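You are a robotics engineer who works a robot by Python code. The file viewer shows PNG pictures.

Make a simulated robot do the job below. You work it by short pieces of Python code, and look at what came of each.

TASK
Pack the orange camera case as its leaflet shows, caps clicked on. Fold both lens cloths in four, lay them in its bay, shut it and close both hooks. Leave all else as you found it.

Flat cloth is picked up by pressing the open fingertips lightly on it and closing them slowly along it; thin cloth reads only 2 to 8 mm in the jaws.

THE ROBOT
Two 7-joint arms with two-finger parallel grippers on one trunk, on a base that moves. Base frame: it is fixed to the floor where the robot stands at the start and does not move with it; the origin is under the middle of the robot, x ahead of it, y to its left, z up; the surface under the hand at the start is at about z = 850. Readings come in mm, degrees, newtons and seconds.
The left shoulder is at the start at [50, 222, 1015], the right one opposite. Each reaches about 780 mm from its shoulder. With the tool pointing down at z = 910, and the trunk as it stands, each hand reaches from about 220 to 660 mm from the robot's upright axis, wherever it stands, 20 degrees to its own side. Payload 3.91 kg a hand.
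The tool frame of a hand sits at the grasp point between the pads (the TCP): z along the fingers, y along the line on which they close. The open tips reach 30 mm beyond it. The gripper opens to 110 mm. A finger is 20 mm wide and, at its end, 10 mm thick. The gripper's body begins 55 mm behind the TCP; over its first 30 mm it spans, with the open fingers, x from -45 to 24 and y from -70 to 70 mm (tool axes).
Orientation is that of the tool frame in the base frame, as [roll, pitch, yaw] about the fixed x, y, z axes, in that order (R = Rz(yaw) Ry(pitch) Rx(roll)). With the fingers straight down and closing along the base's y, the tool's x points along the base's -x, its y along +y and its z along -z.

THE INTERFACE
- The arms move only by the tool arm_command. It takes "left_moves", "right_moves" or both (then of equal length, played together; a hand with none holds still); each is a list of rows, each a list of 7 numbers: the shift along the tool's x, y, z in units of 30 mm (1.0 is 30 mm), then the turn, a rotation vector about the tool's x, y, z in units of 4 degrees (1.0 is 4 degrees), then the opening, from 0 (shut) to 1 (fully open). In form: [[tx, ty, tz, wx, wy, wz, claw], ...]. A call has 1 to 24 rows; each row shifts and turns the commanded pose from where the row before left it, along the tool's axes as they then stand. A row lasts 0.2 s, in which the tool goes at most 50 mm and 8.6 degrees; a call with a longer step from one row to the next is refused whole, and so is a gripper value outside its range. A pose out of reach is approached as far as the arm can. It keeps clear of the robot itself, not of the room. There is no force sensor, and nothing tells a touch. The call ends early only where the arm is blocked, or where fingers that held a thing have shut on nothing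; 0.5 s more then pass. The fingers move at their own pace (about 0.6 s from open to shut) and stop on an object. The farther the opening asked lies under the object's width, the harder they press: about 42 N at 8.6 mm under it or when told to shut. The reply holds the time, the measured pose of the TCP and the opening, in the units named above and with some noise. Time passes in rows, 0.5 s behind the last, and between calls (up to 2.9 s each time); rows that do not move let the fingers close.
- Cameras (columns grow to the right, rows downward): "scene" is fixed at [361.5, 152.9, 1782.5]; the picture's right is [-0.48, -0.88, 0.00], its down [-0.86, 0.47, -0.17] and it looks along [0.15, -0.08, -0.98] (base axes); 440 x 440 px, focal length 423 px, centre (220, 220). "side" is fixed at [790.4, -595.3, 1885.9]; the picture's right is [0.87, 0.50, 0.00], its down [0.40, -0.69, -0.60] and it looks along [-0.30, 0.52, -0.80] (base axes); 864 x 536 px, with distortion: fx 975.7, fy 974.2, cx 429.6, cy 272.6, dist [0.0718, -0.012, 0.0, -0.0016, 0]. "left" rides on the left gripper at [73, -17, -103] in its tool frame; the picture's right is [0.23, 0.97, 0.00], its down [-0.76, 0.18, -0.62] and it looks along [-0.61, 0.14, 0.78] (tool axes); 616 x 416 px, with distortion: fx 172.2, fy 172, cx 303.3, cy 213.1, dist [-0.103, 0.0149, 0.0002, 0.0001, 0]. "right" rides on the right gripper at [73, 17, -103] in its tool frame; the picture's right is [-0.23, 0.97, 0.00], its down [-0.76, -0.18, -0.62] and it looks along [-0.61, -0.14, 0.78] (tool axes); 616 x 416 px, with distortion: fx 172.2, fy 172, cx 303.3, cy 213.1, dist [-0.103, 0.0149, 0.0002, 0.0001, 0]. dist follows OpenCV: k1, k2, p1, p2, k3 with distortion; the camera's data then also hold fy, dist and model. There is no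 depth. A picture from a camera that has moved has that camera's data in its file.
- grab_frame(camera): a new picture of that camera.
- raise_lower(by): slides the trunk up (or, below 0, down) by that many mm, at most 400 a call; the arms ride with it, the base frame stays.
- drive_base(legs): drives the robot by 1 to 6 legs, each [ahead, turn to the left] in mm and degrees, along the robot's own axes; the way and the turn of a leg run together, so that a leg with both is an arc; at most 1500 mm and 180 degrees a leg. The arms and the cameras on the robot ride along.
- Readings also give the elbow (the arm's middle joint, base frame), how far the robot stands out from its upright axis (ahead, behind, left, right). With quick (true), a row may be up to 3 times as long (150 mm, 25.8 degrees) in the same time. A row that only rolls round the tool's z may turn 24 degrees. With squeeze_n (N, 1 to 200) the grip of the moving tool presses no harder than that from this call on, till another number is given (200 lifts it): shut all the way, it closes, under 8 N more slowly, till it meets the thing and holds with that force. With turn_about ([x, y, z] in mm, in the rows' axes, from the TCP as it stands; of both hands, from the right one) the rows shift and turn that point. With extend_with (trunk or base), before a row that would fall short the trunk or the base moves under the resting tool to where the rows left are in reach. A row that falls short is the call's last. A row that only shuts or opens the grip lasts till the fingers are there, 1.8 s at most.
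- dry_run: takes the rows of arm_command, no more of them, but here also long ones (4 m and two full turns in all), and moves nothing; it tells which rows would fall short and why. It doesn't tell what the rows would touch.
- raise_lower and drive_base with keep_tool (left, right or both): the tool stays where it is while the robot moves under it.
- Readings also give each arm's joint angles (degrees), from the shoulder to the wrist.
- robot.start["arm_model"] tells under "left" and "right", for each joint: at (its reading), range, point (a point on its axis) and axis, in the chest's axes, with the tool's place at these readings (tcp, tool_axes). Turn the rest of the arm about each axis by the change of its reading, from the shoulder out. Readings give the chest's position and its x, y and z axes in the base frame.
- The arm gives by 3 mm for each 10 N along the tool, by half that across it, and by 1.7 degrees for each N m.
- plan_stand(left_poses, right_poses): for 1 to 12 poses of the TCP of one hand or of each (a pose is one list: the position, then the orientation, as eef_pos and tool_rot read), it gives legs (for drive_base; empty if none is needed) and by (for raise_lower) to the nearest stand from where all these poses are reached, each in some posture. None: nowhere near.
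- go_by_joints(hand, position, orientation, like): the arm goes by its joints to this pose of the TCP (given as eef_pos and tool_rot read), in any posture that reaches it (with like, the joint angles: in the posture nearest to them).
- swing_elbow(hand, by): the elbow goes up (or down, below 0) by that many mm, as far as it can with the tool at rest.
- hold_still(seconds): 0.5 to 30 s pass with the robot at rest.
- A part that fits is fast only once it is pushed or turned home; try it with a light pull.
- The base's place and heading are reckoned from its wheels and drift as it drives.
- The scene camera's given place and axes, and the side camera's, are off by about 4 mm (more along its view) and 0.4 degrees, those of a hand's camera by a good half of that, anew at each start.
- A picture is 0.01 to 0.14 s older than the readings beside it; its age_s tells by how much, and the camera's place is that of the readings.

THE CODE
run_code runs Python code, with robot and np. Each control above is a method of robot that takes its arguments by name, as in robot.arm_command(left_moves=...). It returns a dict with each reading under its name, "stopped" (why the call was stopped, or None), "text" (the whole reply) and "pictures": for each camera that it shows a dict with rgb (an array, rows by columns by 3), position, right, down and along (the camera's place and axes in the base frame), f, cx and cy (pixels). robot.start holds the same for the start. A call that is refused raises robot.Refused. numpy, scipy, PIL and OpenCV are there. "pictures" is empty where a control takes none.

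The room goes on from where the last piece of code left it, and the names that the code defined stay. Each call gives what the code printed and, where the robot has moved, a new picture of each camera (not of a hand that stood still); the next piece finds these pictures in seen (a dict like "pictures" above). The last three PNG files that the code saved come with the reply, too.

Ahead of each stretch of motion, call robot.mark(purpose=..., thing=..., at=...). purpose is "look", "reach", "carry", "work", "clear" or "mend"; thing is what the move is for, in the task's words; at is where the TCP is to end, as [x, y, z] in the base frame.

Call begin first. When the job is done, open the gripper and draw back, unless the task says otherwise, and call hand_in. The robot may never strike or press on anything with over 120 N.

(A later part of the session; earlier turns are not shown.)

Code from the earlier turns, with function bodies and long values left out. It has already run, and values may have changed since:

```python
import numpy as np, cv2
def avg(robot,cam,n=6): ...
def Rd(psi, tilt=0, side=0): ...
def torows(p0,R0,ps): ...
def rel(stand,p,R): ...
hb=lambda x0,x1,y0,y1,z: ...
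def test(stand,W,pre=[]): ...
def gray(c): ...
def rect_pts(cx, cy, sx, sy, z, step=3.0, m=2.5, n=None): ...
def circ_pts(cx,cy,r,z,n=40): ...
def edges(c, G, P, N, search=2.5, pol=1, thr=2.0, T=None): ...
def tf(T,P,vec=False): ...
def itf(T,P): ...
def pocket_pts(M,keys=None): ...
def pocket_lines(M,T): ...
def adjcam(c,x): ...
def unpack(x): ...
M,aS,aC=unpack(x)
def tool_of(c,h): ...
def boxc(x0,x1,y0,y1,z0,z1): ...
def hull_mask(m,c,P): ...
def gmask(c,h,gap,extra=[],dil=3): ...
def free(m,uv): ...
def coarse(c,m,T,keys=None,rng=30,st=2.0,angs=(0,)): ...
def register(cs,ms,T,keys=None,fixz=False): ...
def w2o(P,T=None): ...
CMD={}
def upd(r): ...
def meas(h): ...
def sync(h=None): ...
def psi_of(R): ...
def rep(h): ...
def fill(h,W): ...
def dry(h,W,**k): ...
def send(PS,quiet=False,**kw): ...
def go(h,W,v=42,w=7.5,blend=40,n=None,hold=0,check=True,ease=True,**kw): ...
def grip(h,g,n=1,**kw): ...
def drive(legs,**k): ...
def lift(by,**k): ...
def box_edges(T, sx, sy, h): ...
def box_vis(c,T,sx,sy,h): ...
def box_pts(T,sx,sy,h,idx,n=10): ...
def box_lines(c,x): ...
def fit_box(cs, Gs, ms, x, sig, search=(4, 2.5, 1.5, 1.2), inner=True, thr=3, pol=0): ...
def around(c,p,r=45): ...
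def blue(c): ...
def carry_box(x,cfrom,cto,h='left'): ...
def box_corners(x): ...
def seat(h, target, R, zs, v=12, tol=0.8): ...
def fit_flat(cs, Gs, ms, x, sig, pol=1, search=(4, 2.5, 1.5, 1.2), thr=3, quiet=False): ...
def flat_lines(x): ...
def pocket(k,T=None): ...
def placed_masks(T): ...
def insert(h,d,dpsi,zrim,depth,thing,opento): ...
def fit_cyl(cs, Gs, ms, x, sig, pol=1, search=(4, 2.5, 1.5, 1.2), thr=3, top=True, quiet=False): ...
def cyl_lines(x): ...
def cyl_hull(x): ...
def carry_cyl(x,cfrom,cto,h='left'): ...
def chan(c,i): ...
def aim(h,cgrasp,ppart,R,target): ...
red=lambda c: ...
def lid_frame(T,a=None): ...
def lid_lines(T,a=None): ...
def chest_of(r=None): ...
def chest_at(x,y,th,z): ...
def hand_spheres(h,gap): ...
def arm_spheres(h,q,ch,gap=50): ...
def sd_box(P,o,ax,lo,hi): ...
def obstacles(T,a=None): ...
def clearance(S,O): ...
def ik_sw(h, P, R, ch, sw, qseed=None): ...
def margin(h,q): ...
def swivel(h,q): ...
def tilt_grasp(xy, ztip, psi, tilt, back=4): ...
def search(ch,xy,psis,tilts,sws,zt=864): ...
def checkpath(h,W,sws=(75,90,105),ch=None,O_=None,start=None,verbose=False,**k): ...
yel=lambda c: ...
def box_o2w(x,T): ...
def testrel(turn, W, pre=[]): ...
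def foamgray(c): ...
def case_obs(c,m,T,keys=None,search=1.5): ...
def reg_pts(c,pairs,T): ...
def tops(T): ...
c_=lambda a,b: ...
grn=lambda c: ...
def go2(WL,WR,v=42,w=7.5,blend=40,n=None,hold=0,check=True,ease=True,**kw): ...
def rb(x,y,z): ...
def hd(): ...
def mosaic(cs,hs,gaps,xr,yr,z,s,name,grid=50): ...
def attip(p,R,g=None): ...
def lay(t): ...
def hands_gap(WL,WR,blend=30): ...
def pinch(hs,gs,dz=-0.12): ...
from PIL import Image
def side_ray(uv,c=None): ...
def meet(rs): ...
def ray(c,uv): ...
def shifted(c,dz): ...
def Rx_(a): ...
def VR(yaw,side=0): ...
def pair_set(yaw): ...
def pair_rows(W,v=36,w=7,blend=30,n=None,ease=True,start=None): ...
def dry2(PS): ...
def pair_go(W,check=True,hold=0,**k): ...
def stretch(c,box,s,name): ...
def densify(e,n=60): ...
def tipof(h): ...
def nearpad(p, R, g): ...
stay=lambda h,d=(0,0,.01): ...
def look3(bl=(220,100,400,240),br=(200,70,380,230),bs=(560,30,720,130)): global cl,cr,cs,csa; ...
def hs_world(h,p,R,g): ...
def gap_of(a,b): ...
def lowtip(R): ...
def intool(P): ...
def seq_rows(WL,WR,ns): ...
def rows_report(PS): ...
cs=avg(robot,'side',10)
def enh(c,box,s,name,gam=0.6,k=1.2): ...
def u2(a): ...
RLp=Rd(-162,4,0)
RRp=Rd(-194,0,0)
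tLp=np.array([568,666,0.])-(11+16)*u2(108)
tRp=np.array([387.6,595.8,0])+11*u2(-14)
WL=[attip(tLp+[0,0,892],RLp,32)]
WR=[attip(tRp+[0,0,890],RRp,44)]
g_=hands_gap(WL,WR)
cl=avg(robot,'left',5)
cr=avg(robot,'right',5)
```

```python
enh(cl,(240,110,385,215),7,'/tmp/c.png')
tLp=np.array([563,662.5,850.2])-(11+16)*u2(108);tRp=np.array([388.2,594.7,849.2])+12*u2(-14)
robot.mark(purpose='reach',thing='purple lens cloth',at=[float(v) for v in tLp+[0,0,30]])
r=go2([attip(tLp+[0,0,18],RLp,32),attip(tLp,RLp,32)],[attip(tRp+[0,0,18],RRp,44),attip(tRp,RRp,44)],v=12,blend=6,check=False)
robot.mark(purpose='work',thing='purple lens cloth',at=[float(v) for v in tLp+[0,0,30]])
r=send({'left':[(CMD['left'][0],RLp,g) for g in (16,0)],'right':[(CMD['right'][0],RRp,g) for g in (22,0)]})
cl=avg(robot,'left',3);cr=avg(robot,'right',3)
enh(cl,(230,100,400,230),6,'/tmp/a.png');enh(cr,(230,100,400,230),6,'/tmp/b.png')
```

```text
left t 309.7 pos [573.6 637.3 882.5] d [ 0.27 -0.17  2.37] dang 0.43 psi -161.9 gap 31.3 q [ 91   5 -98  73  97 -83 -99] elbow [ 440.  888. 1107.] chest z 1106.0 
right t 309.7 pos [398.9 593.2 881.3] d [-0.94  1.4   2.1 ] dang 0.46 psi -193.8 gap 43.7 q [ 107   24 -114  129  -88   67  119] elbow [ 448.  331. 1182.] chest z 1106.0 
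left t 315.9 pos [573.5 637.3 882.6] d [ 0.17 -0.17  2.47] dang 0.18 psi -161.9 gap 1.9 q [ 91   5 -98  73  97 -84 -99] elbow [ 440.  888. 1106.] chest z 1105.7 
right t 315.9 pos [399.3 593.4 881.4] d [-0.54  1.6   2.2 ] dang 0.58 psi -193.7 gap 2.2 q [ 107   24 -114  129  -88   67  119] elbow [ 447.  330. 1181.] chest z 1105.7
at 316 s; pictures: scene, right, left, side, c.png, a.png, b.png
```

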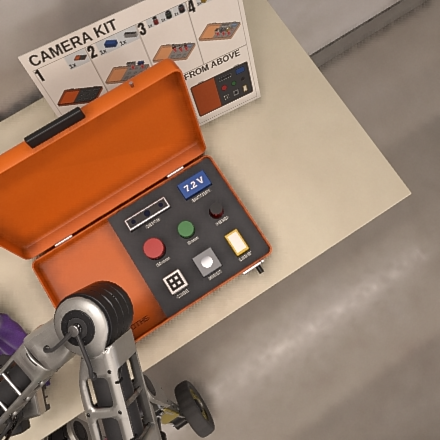

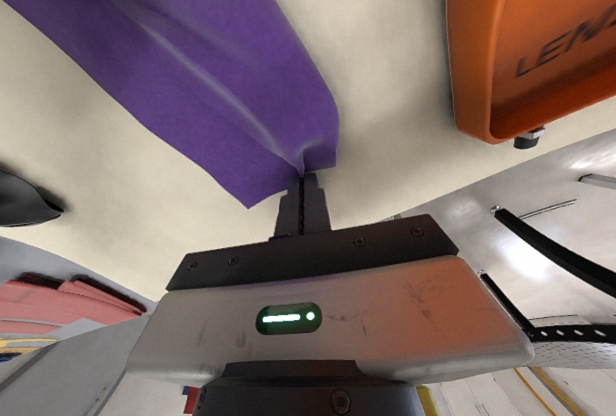

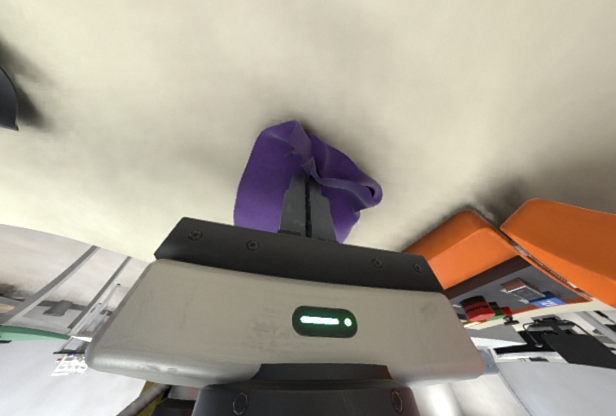

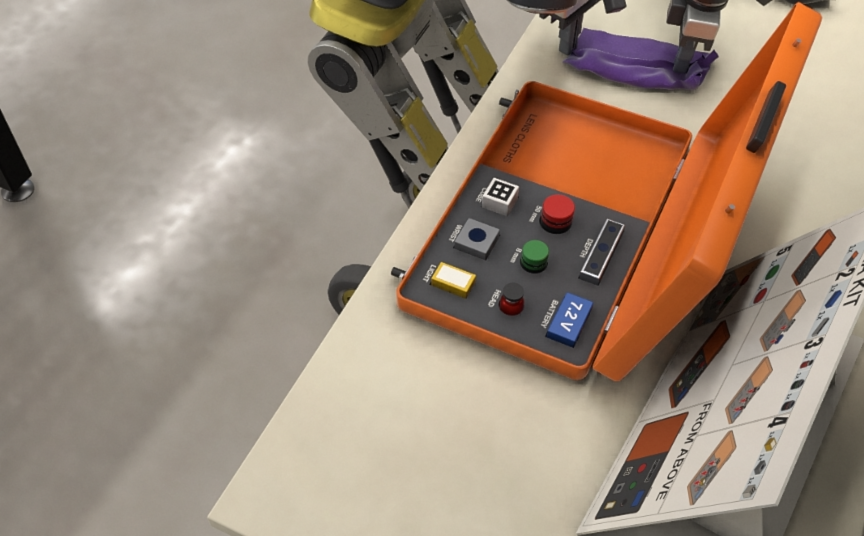

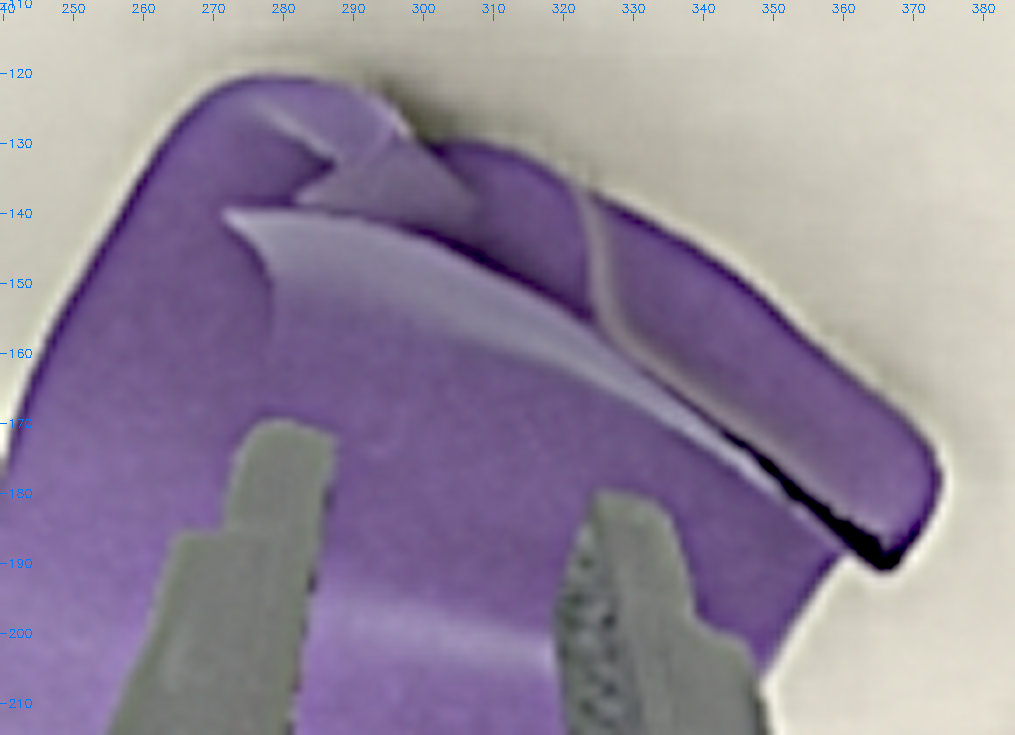

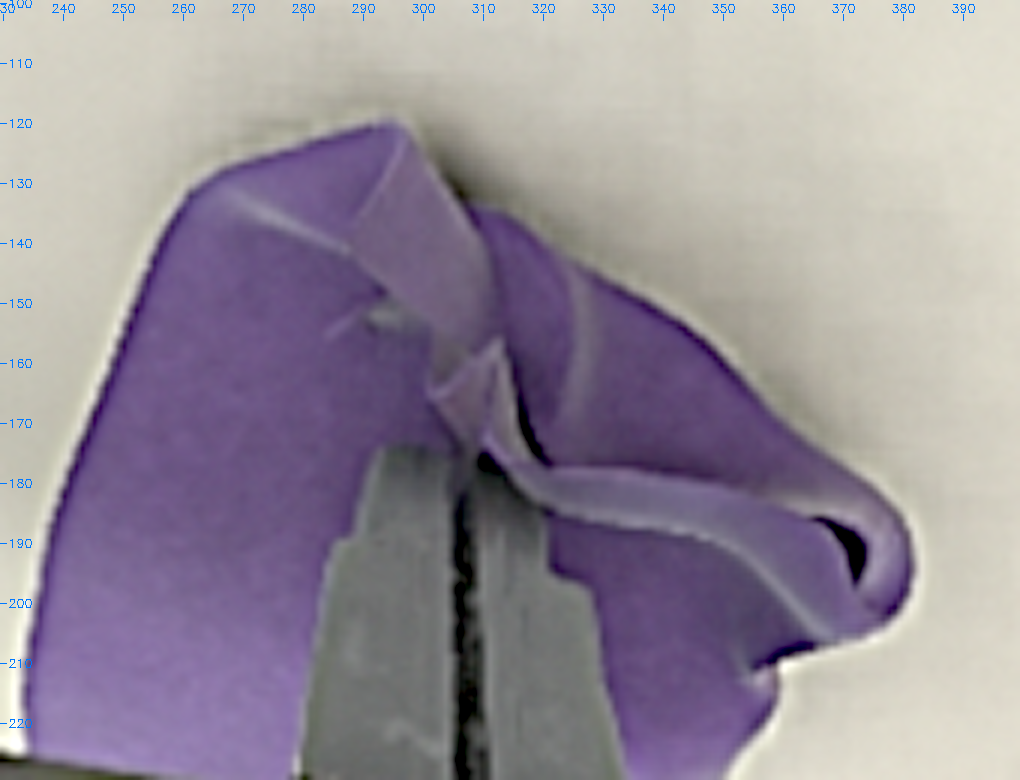

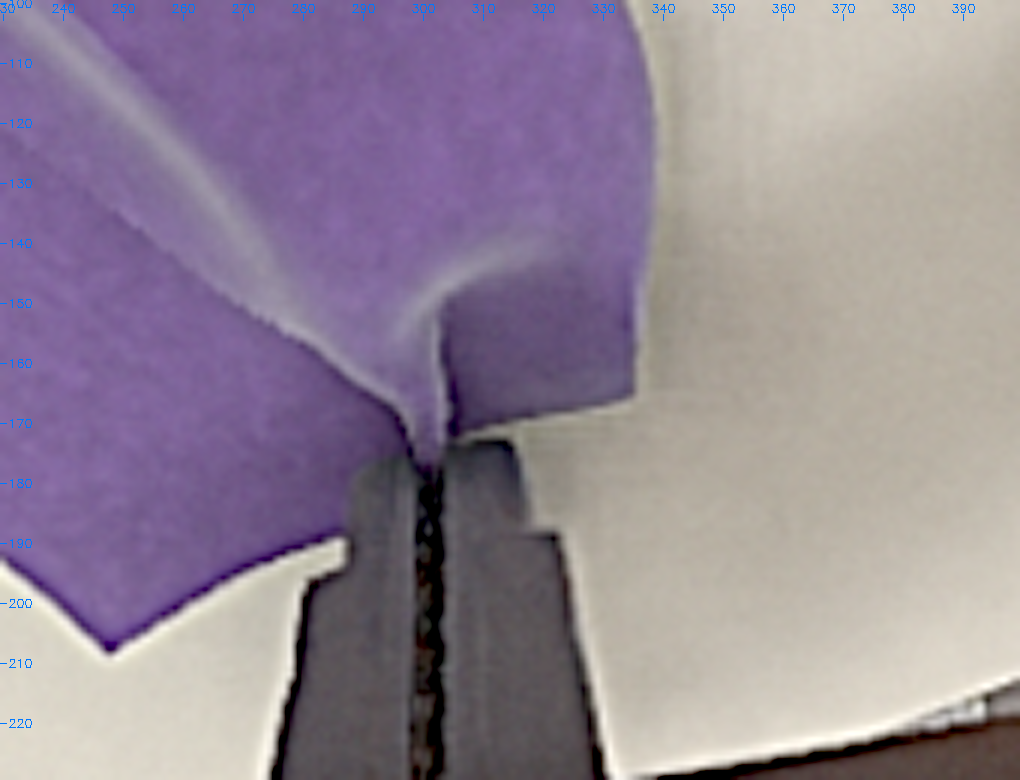

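```python
c0=pair_set(14);print(c0,np.linalg.norm(tipof('left')-tipof('right')))
RLq=Rd(-177,2,0);RRq=Rd(-180,0,0)
tR=np.array([402,625,1112.]);tL=tR+176*u2(3)
WL=[attip(tipof('left')+[0,0,50],RLp,0),attip(tL,RLq,0)];WR=[attip(tipof('right')+[0,0,50],RRp,0),attip(tR,RRq,0)]
PS=seq_rows(WL,WR,[3,8]);print(rows_report(PS));t=dry2(PS);print(t);assert 'every row' in t
robot.mark(purpose='work',thing='purple lens cloth',at=[float(v) for v in WL[-1][0]])
r=send(PS)
look3(bl=(220,60,400,240),br=(200,0,400,220),bs=(520,0,760,110))
```

```text
[485.59 614.31 849.7 ] 177.3144892282291
[(67, 177), (67, 177), (67, 177), (62, 177), (57, 176), (53, 176), (49, 176), (45, 176), (41, 176), (38, 176), (36, 176)]
every row is in reach
left t 318.6 pos [ 578.5  634.2 1142.5] d [-0.3  -0.07  0.52] dang 0.30 psi -176.8 gap 1.9 q [ 115   -3  -84   51  109 -110 -122] elbow [ 412.1  844.  1233. ] chest z 1106.2 
right t 318.6 pos [ 401.9  626.  1142.4] d [-0.1  1.   0.4] dang 0.17 psi -179.9 gap 2.2 q [129  22 -86 106 -50  96  92] elbow [ 397.  341. 1287.] chest z 1106.2
at 321 s; pictures: scene, right, left, side, a.png, b.png, c.png
```

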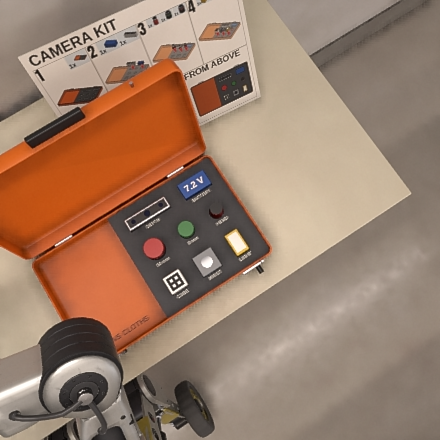

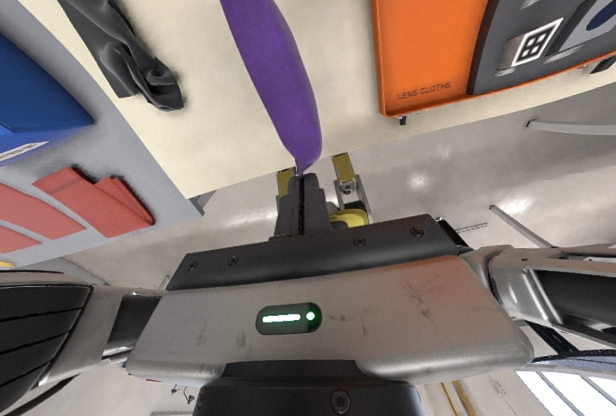

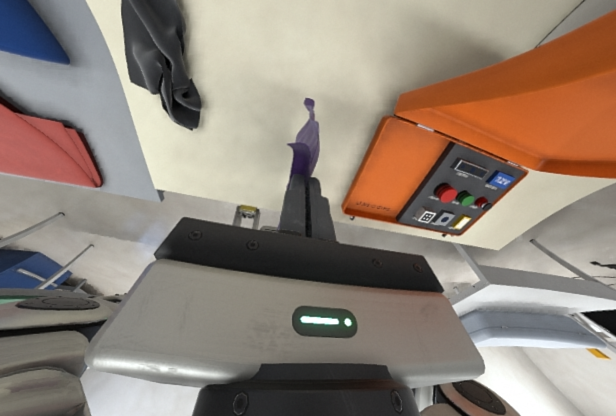

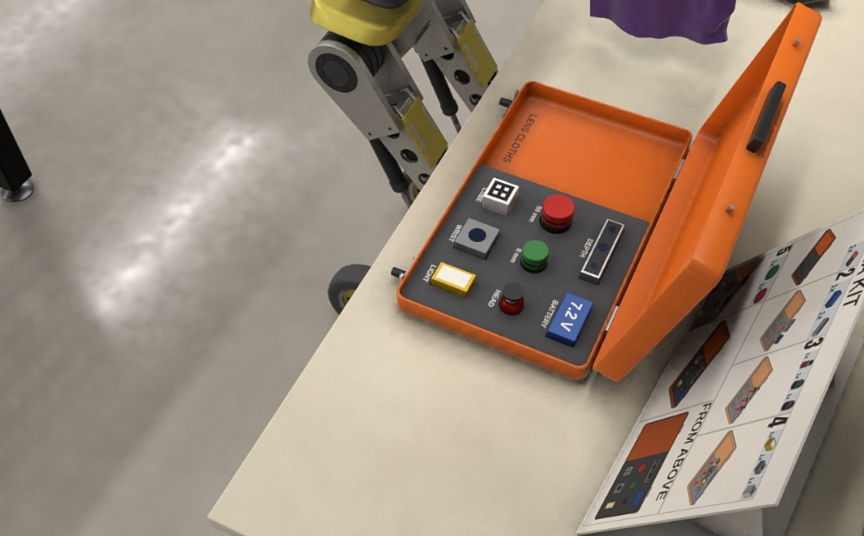

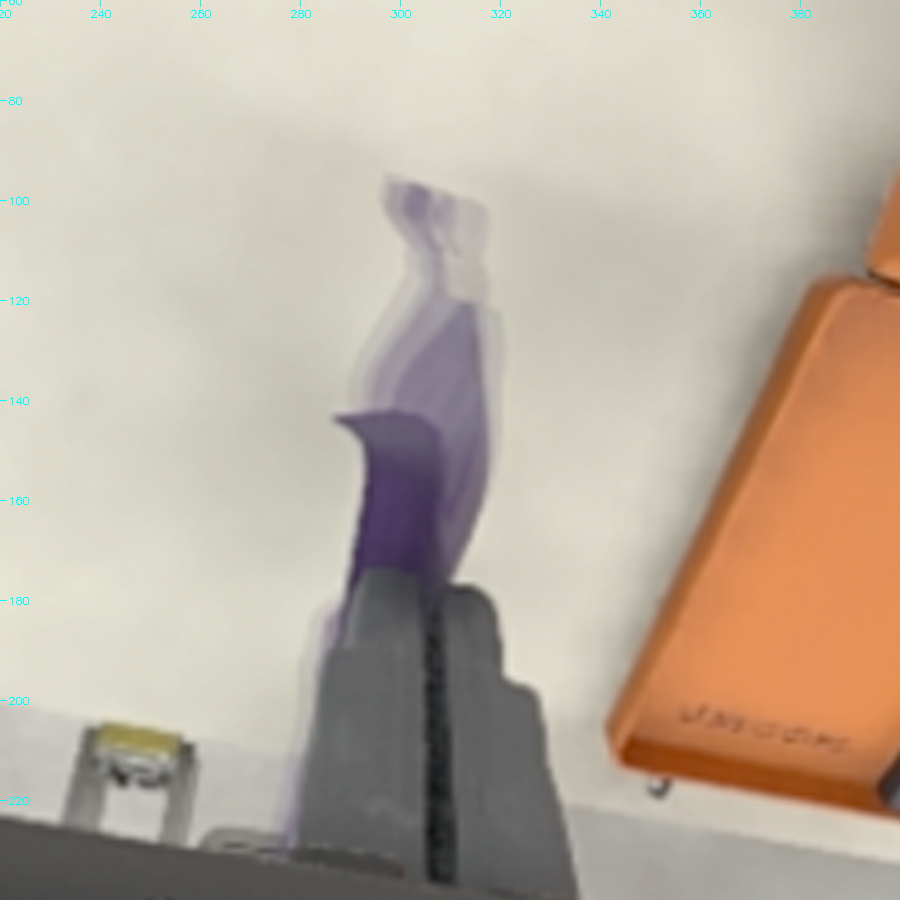

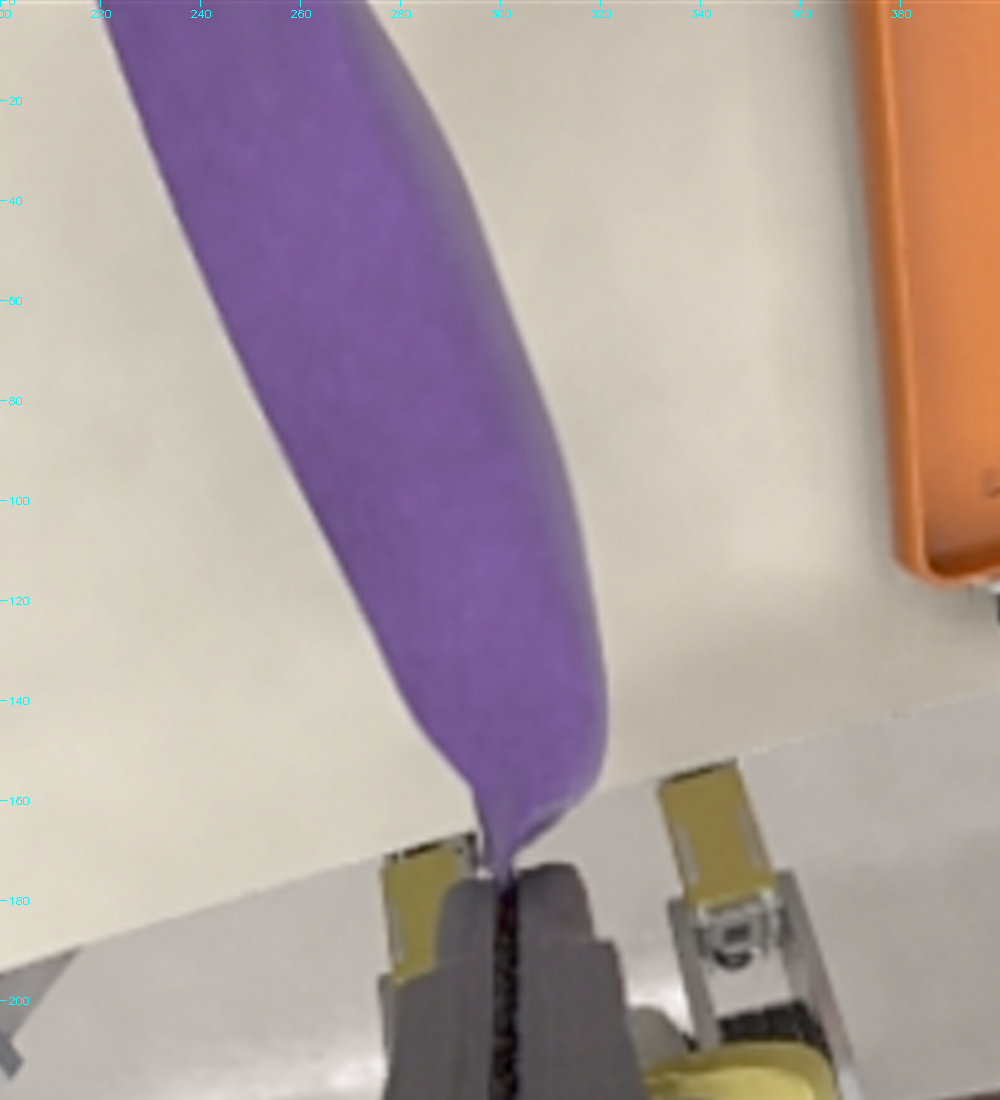

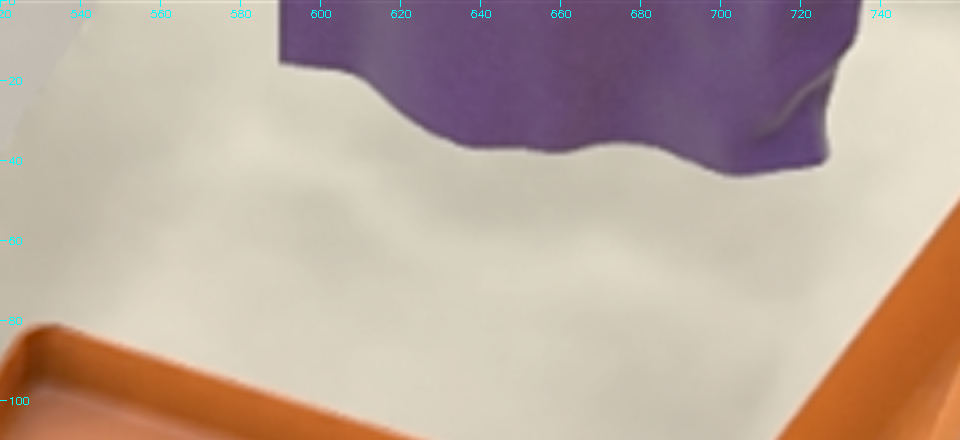

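```python
robot.mark(purpose='work',thing='purple lens cloth',at=[float(v) for v in CMD['left'][0]])
r=go2(stay('left',2*u2(3)),stay('right',-4*u2(3)),n=2,ease=False,check=False)
cl=avg(robot,'left',1);cs=avg(robot,'side',6);csa=adjcam(cs,aS);cl=avg(robot,'left',3)
enh(cl,(270,80,340,200),8,'/tmp/a.png');enh(cs,(570,0,750,60),6,'/tmp/b.png');enh(cs,(680,0,750,55),14,'/tmp/c.png')
```

```text
left t 321.6 pos [ 580.7  634.8 1142.4] d [-0.1   0.43  0.42] dang 0.29 psi -176.8 gap 1.9 q [ 115   -3  -84   50  109 -110 -122] elbow [ 412.  843. 1233.] chest z 1106.3 
right t 321.6 pos [ 397.3  625.6 1142.1] d [-0.71  0.81  0.1 ] dang 0.25 psi -179.9 gap 2.2 q [129  22 -86 107 -49  96  93] elbow [ 396.  340. 1288.] chest z 1106.3
at 322 s; pictures: scene, right, side, a.png, b.png, c.png
```

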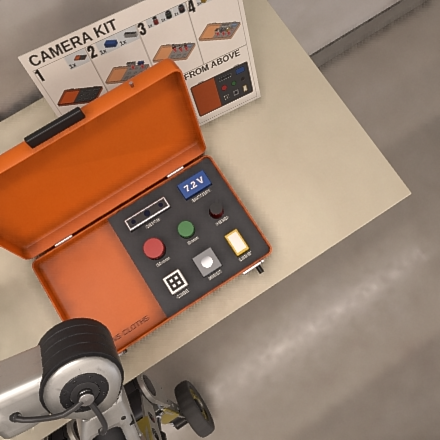

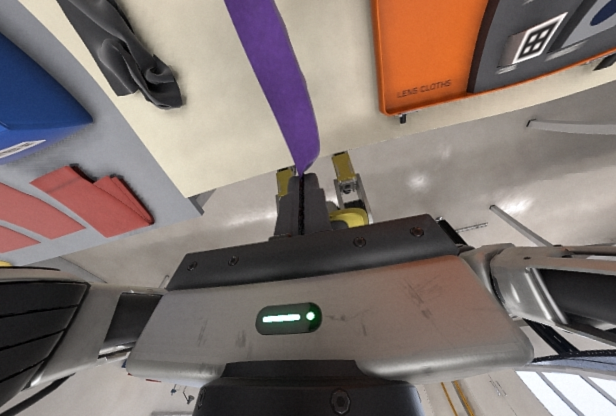

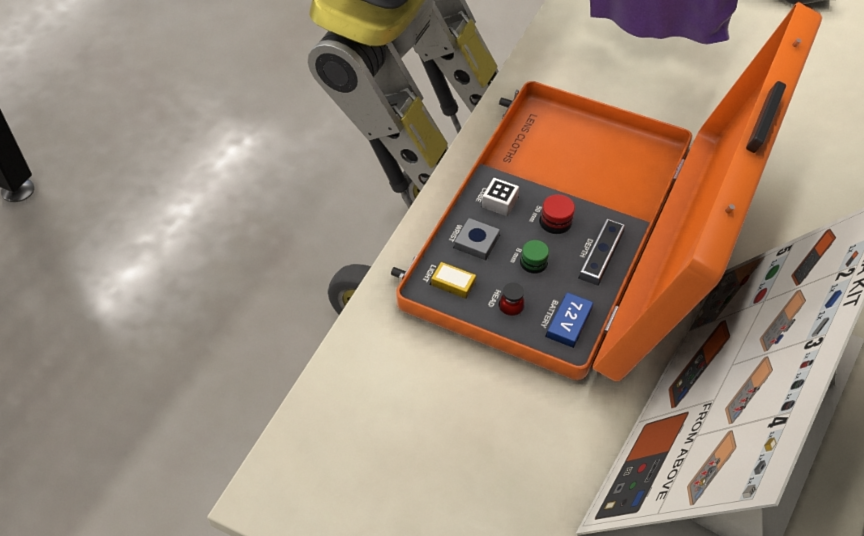

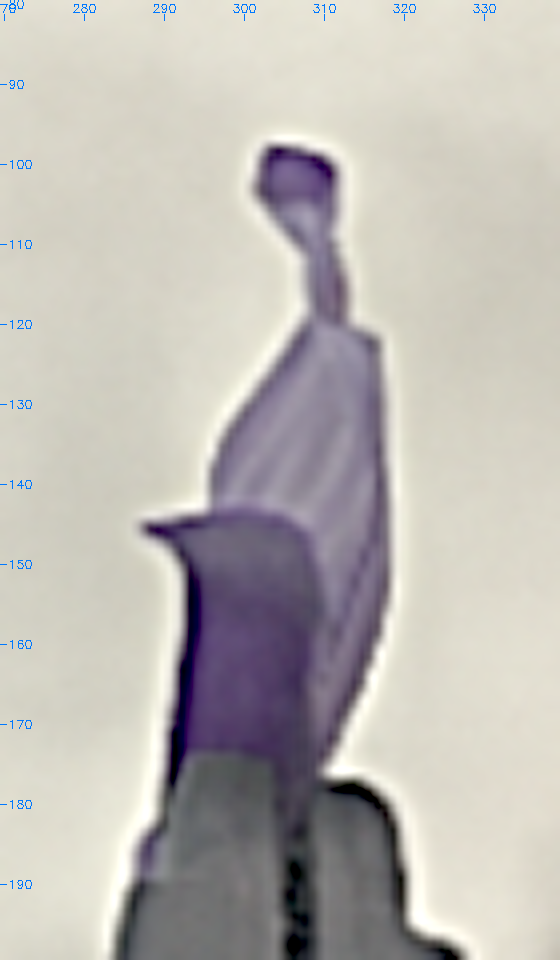

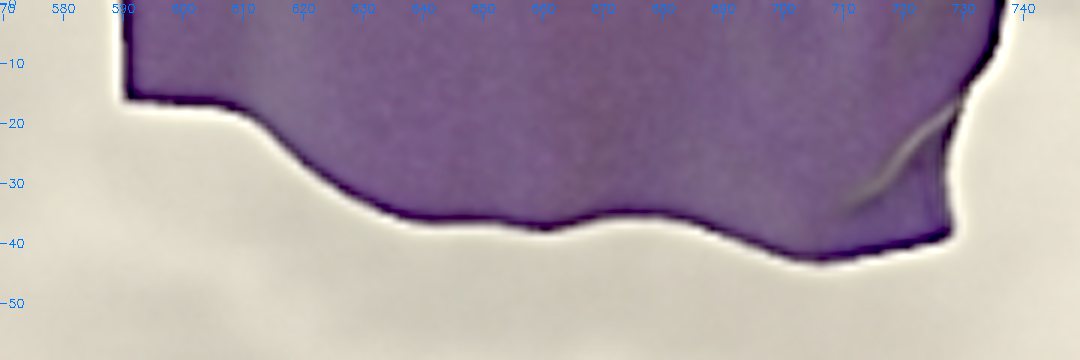

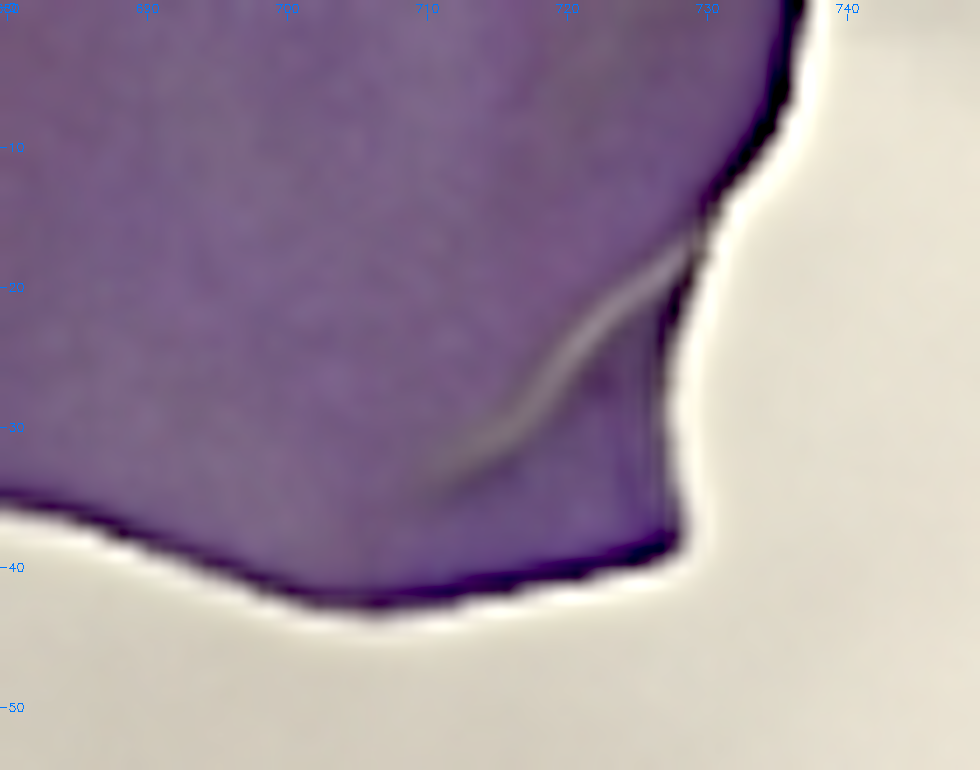

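```python
def onvert(rs,p0,n):
    p,d=rs;return (p+d*((p0-p)@n)/(d@n)).round(1)
p0=tipof('right');nn=u2(93)
for u in ((590,15.5),(610,18),(640,36),(660,38),(680,35.5),(705,42.5),(728,38),(737,0)): print(u,onvert(side_ray(u),p0,nn))
print('T',meet([side_ray((728,38)),ray(cl,(308,98))]))
print("T'",meet([side_ray((590,15.5)),ray(cl,(286,188))]))
print('L overhang', onvert(ray(cl,(287,145.5)),p0+12*nn,nn))
print(tipof('left'),tipof('right'))
```

```text
(590, 15.5) [418.4 625.9 902. ]
(610, 18) [450.4 627.5 908. ]
(640, 36) [502.2 630.3 891.3]
(660, 38) [533.  631.9 898.2]
(680, 35.5) [561.4 633.4 912.9]
(705, 42.5) [600.1 635.4 913.1]
(728, 38) [630.4 637.  932.1]
(737, 0) [626.2 636.8 998.4]
T (array([628.9, 642.4, 928. ]), [0.7, 0.7])
T' (array([420.9, 636. , 889.2]), [7.1, 7.1])
L overhang [ 789.6  657.3 1617.4]
[ 579.76  634.32 1112.  ] [ 398.01  624.79 1112.  ]
at 322 s; pictures: none, as the robot has not moved
```

```python
tR=np.array([396,720,1095.]);tL=tR+184*u2(3)+[0,0,-15]
robot.mark(purpose='work',thing='purple lens cloth',at=[580,540,975])
r=go2([attip(tL,RLq,0)],[attip(tR,RRq,0)],v=26)
c0=pair_set(3);print(c0)
W=[(c0+[0,-2,-28],None,0),(c0+[4,-85,-95],None,0),(c0+[10,-190,-137],None,0)]
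r=pair_go(W,v=20,blend=20)
cl=avg(robot,'left',3);cr=avg(robot,'right',3);cs=avg(robot,'side',3);csa=adjcam(cs,aS)
mosaic([cl,cr],['left','right'],[2,2],(360,680),(500,780),851,3,'/tmp/a.png',grid=20)
mosaic([cr,cl],['right','left'],[2,2],(360,680),(500,780),851,3,'/tmp/b.png',grid=20)
```

```text
left t 323.6 pos [ 580.7  730.  1110.3] d [-0.09  0.32  0.32] dang 0.44 psi -176.7 gap 1.9 q [ 113   16  -89   70  111 -105 -123] elbow [ 406.  942. 1222.] chest z 1106.7 
right t 323.6 pos [ 395.9  720.6 1125. ] d [-0.1  0.6  0. ] dang 0.20 psi -180.0 gap 2.2 q [128   4 -87  94 -52  92  95] elbow [ 406.  433. 1291.] chest z 1106.7 
[ 487.87  724.81 1087.5 ]
left t 327.1 pos [590.3 539.7 973.3] d [-0.49  0.02  0.32] dang 0.38 psi -176.7 gap 1.9 q [ 100  -17  -95   44  104  -92 -120] elbow [ 424.  772. 1152.] chest z 1106.4 
right t 327.1 pos [405.6 530.4 988. ] d [-0.4  0.4  0. ] dang 0.17 psi -179.9 gap 2.2 q [ 119   43 -102  133  -70   81   91] elbow [ 390.  244. 1214.] chest z 1106.4
at 327 s; pictures: scene, right, left, side, a.png, b.png
```

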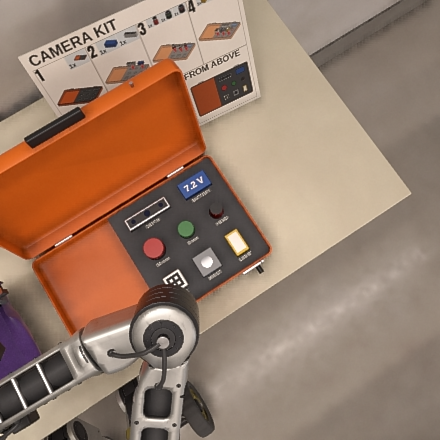

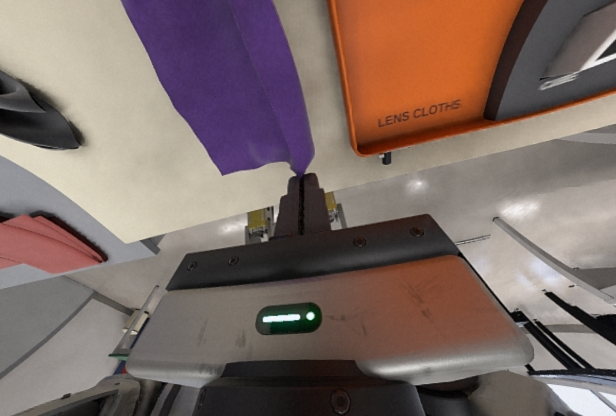

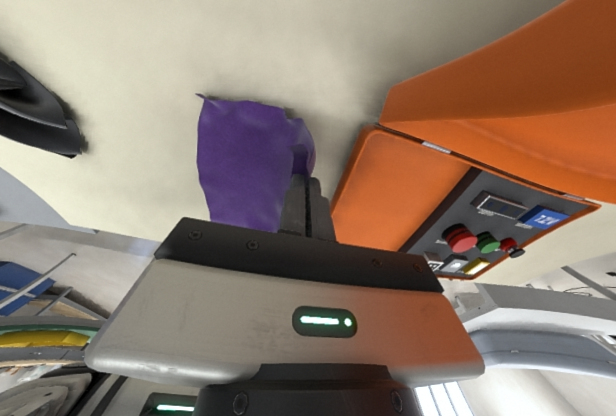

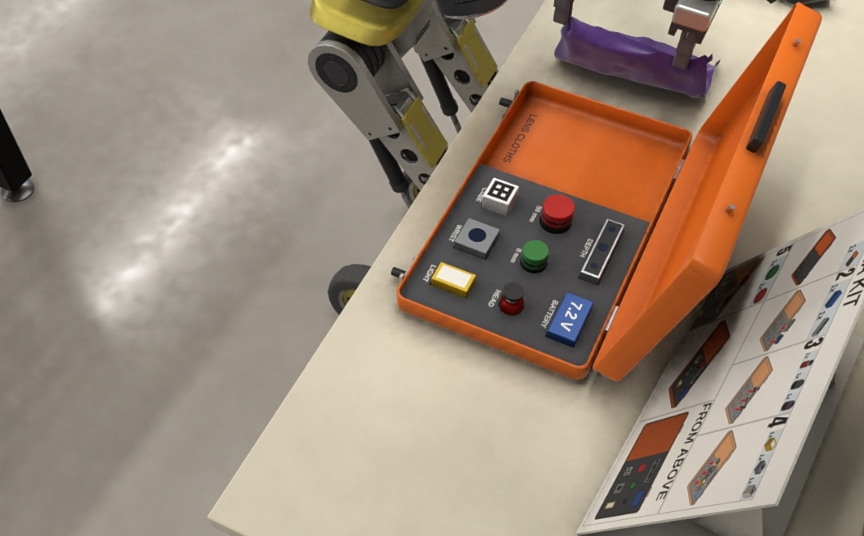

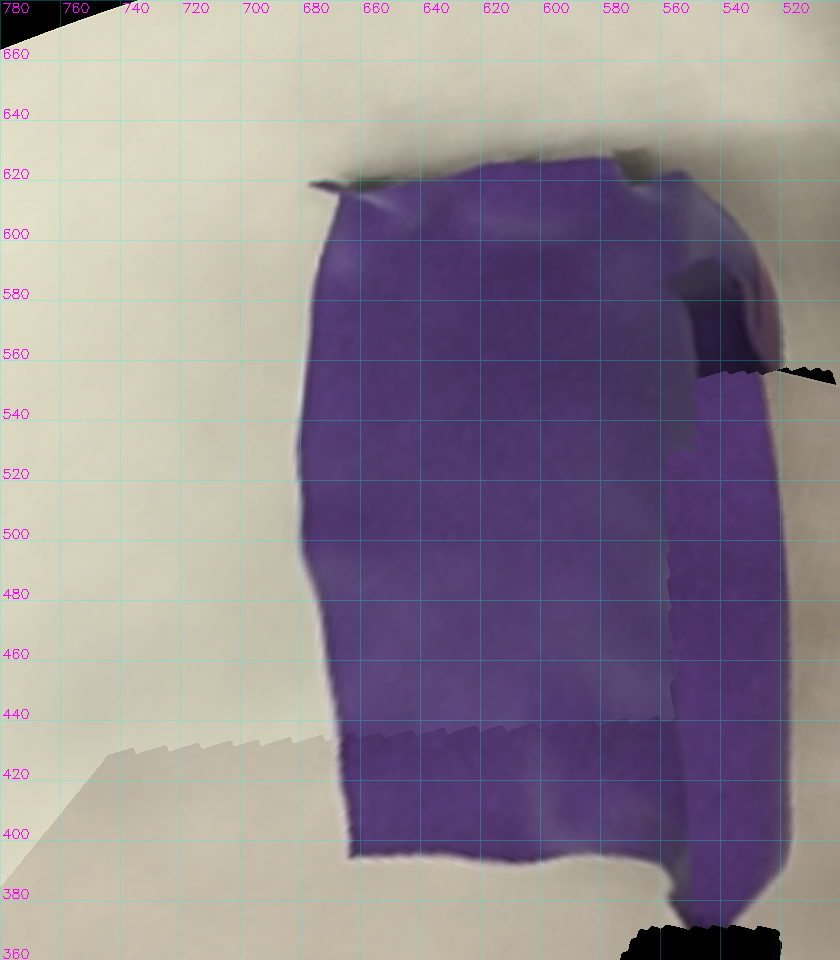

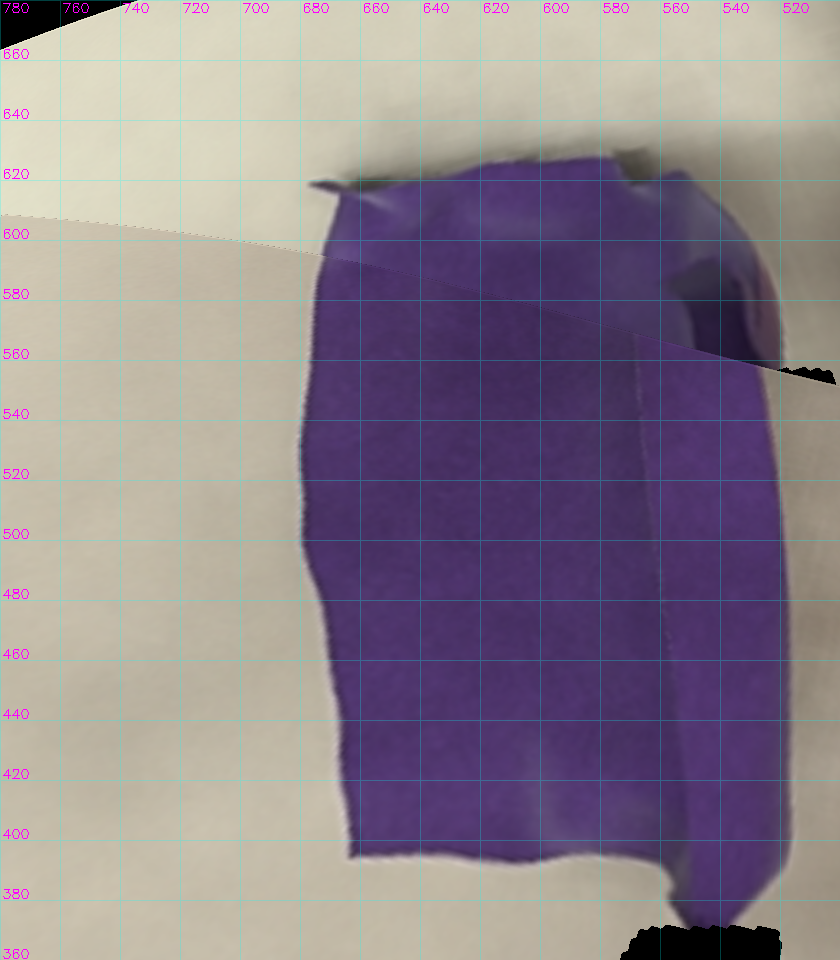

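```python
def both(pr,pl,side,g=0): return attip(pl,Rd(-177,2,side),g),attip(pr,Rd(-180,0,side),g)
K=[both([406,543,936],[590,548,926],4),both([406,588,912],[590,588,905],12),both([406,620,878],[590,616,874],18),both([406,630,860],[590,624,860],20)]
robot.mark(purpose='work',thing='purple lens cloth',at=[float(v) for v in K[-1][0][0]])
r=go2([k[0] for k in K],[k[1] for k in K],v=16,blend=15)
cl=avg(robot,'left',3);cr=avg(robot,'right',3);cs=avg(robot,'side',3);csa=adjcam(cs,aS)
mosaic([cl,cr],['left','right'],[2,2],(360,680),(500,780),851,3,'/tmp/a.png',grid=20)
mosaic([cr,cl],['right','left'],[2,2],(360,680),(500,780),851,3,'/tmp/b.png',grid=20)
```

```text
left t 329.8 pos [590.5 634.4 888.3] d [0.05 0.1  0.13] dang 0.28 psi -176.4 gap 1.9 q [  87   15  -93   78  100  -69 -120] elbow [ 431.  937. 1090.] chest z 1106.1 
right t 329.8 pos [405.8 641.8 887.6] d [-0.2   1.54 -0.59] dang 0.25 psi -180.1 gap 2.2 q [ 107    1 -112  109  -74   84  104] elbow [ 457.  451. 1188.] chest z 1106.1
at 330 s; pictures: scene, right, left, side, a.png, b.png
```

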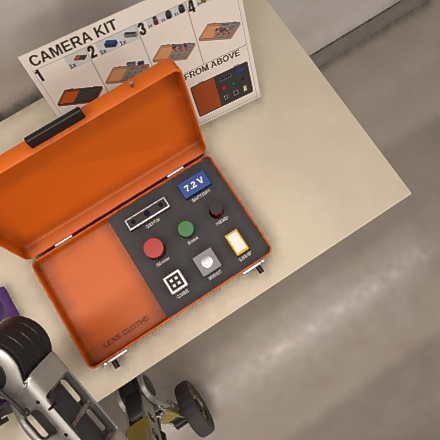

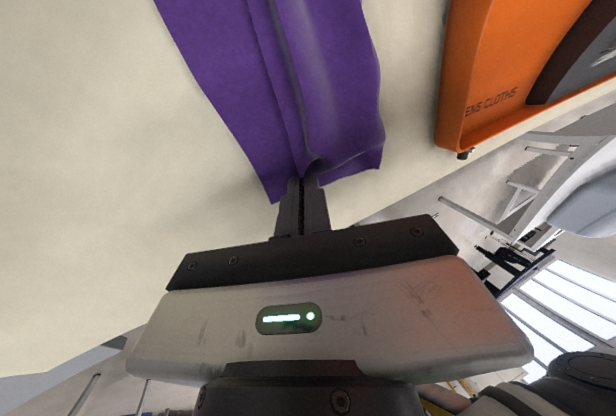

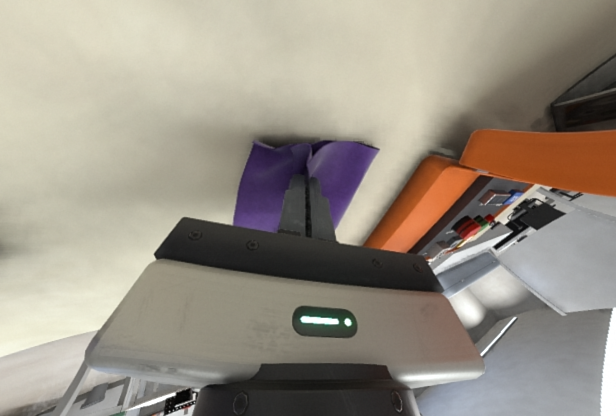

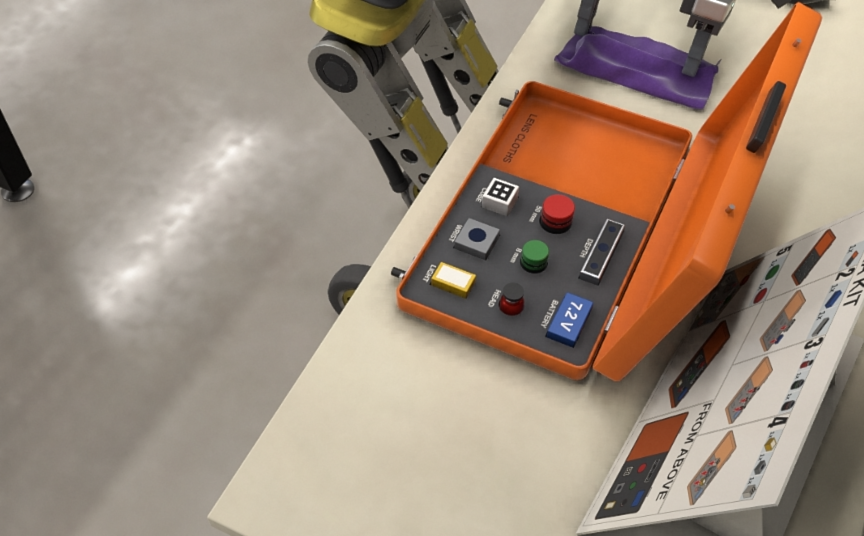

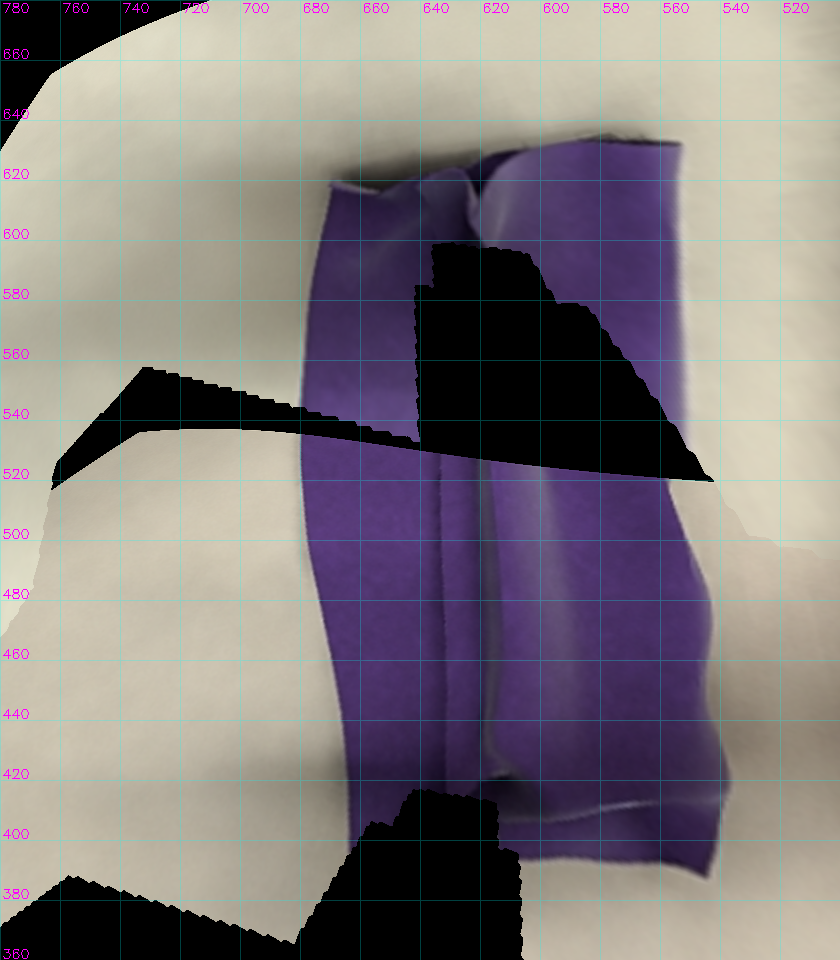

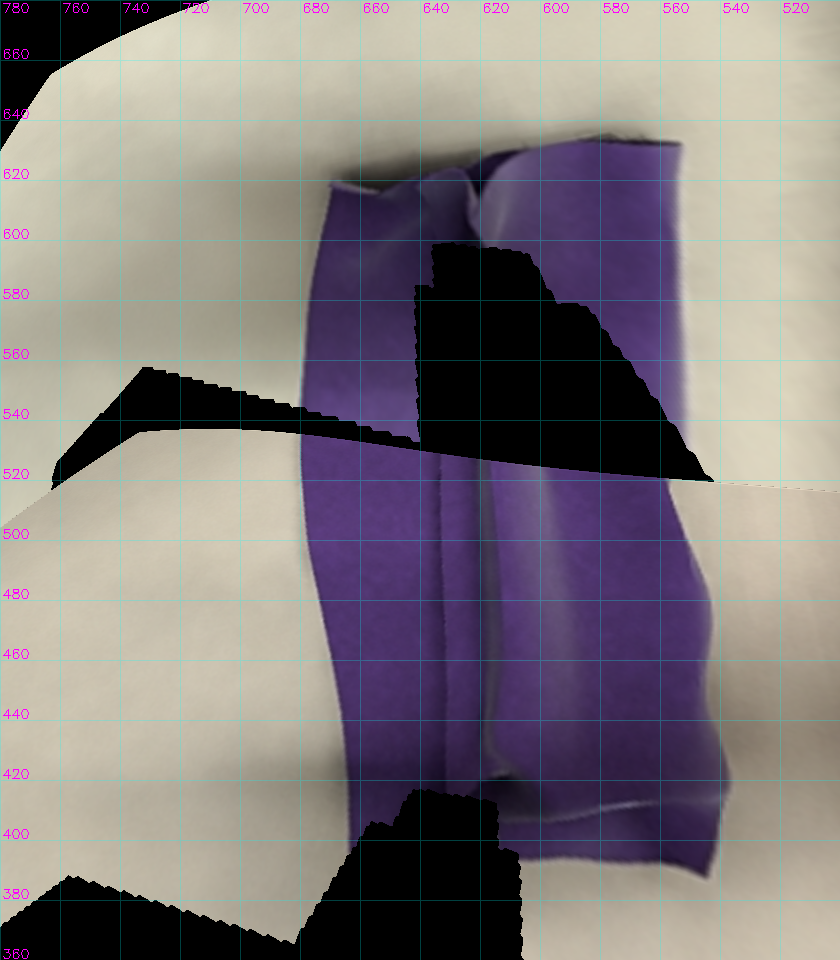

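```python
robot.mark(purpose='clear',thing='purple lens cloth',at=[560,690,960])
K=[both([406,634,864],[590,628,864],22,26),both([404,650,880],[590,645,880],22,34)]
r=go2([k[0] for k in K],[k[1] for k in K],v=10,blend=5,check=False)
WL=[attip([590,665,915],Rd(-160,2,10),36),attip([560,700,935],Rd(-110,0,0),38)]
WR=[attip([404,640,915],Rd(-165,-3,10),36),attip([420,570,935],Rd(-110,-12,0),38)]
g_=hands_gap(WL,WR);print(g_);assert g_.min()>15
r=go2(WL,WR,v=30,w=8,blend=20)
cl=avg(robot,'left',4);cr=avg(robot,'right',4);cs=avg(robot,'side',4);csa=adjcam(cs,aS)
mosaic([cl,cr],['left','right'],[38,38],(360,680),(500,780),851,3,'/tmp/a.png',grid=20)
mosaic([cr,cl],['right','left'],[38,38],(360,680),(500,780),851,3,'/tmp/b.png',grid=20)
enh(cs,(545,10,735,120),5,'/tmp/c.png')
```

```text
left t 331.3 pos [590.2 656.6 908.1] d [-0.18  0.33  0.3 ] dang 0.22 psi -176.0 gap 32.9 q [  88   20  -91   82  101  -70 -121] elbow [ 423.  962. 1095.] chest z 1106.1 
right t 331.3 pos [403.2 662.2 907.5] d [-0.8   0.96 -0.32] dang 0.24 psi -180.1 gap 34.3 q [ 109   -3 -110  104  -70   88  103] elbow [ 452.  472. 1195.] chest z 1106.1 
[40. 41. 42. 44. 45. 46. 47. 48. 49. 49. 49. 49. 49. 49. 49. 50. 51. 52. 53. 54. 56. 57. 59. 61. 64. 66. 69. 72. 74. 75.]
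left t 334.2 pos [559.4 700.1 965.3] d [-0.6  0.1  0.3] dang 0.28 psi -109.8 gap 38.9 q [ 105   18 -101   88  104  -85  -45] elbow [ 418.  951. 1177.] chest z 1106.5 
right t 334.2 pos [416.7 565.3 964. ] d [-1.17  1.16 -0.34] dang 0.14 psi -109.9 gap 37.3 q [108  44 -98 135 -82  73  25] elbow [ 402.  240. 1175.] chest z 1106.5
at 334 s; pictures: scene, right, left, side, a.png, b.png, c.png
```

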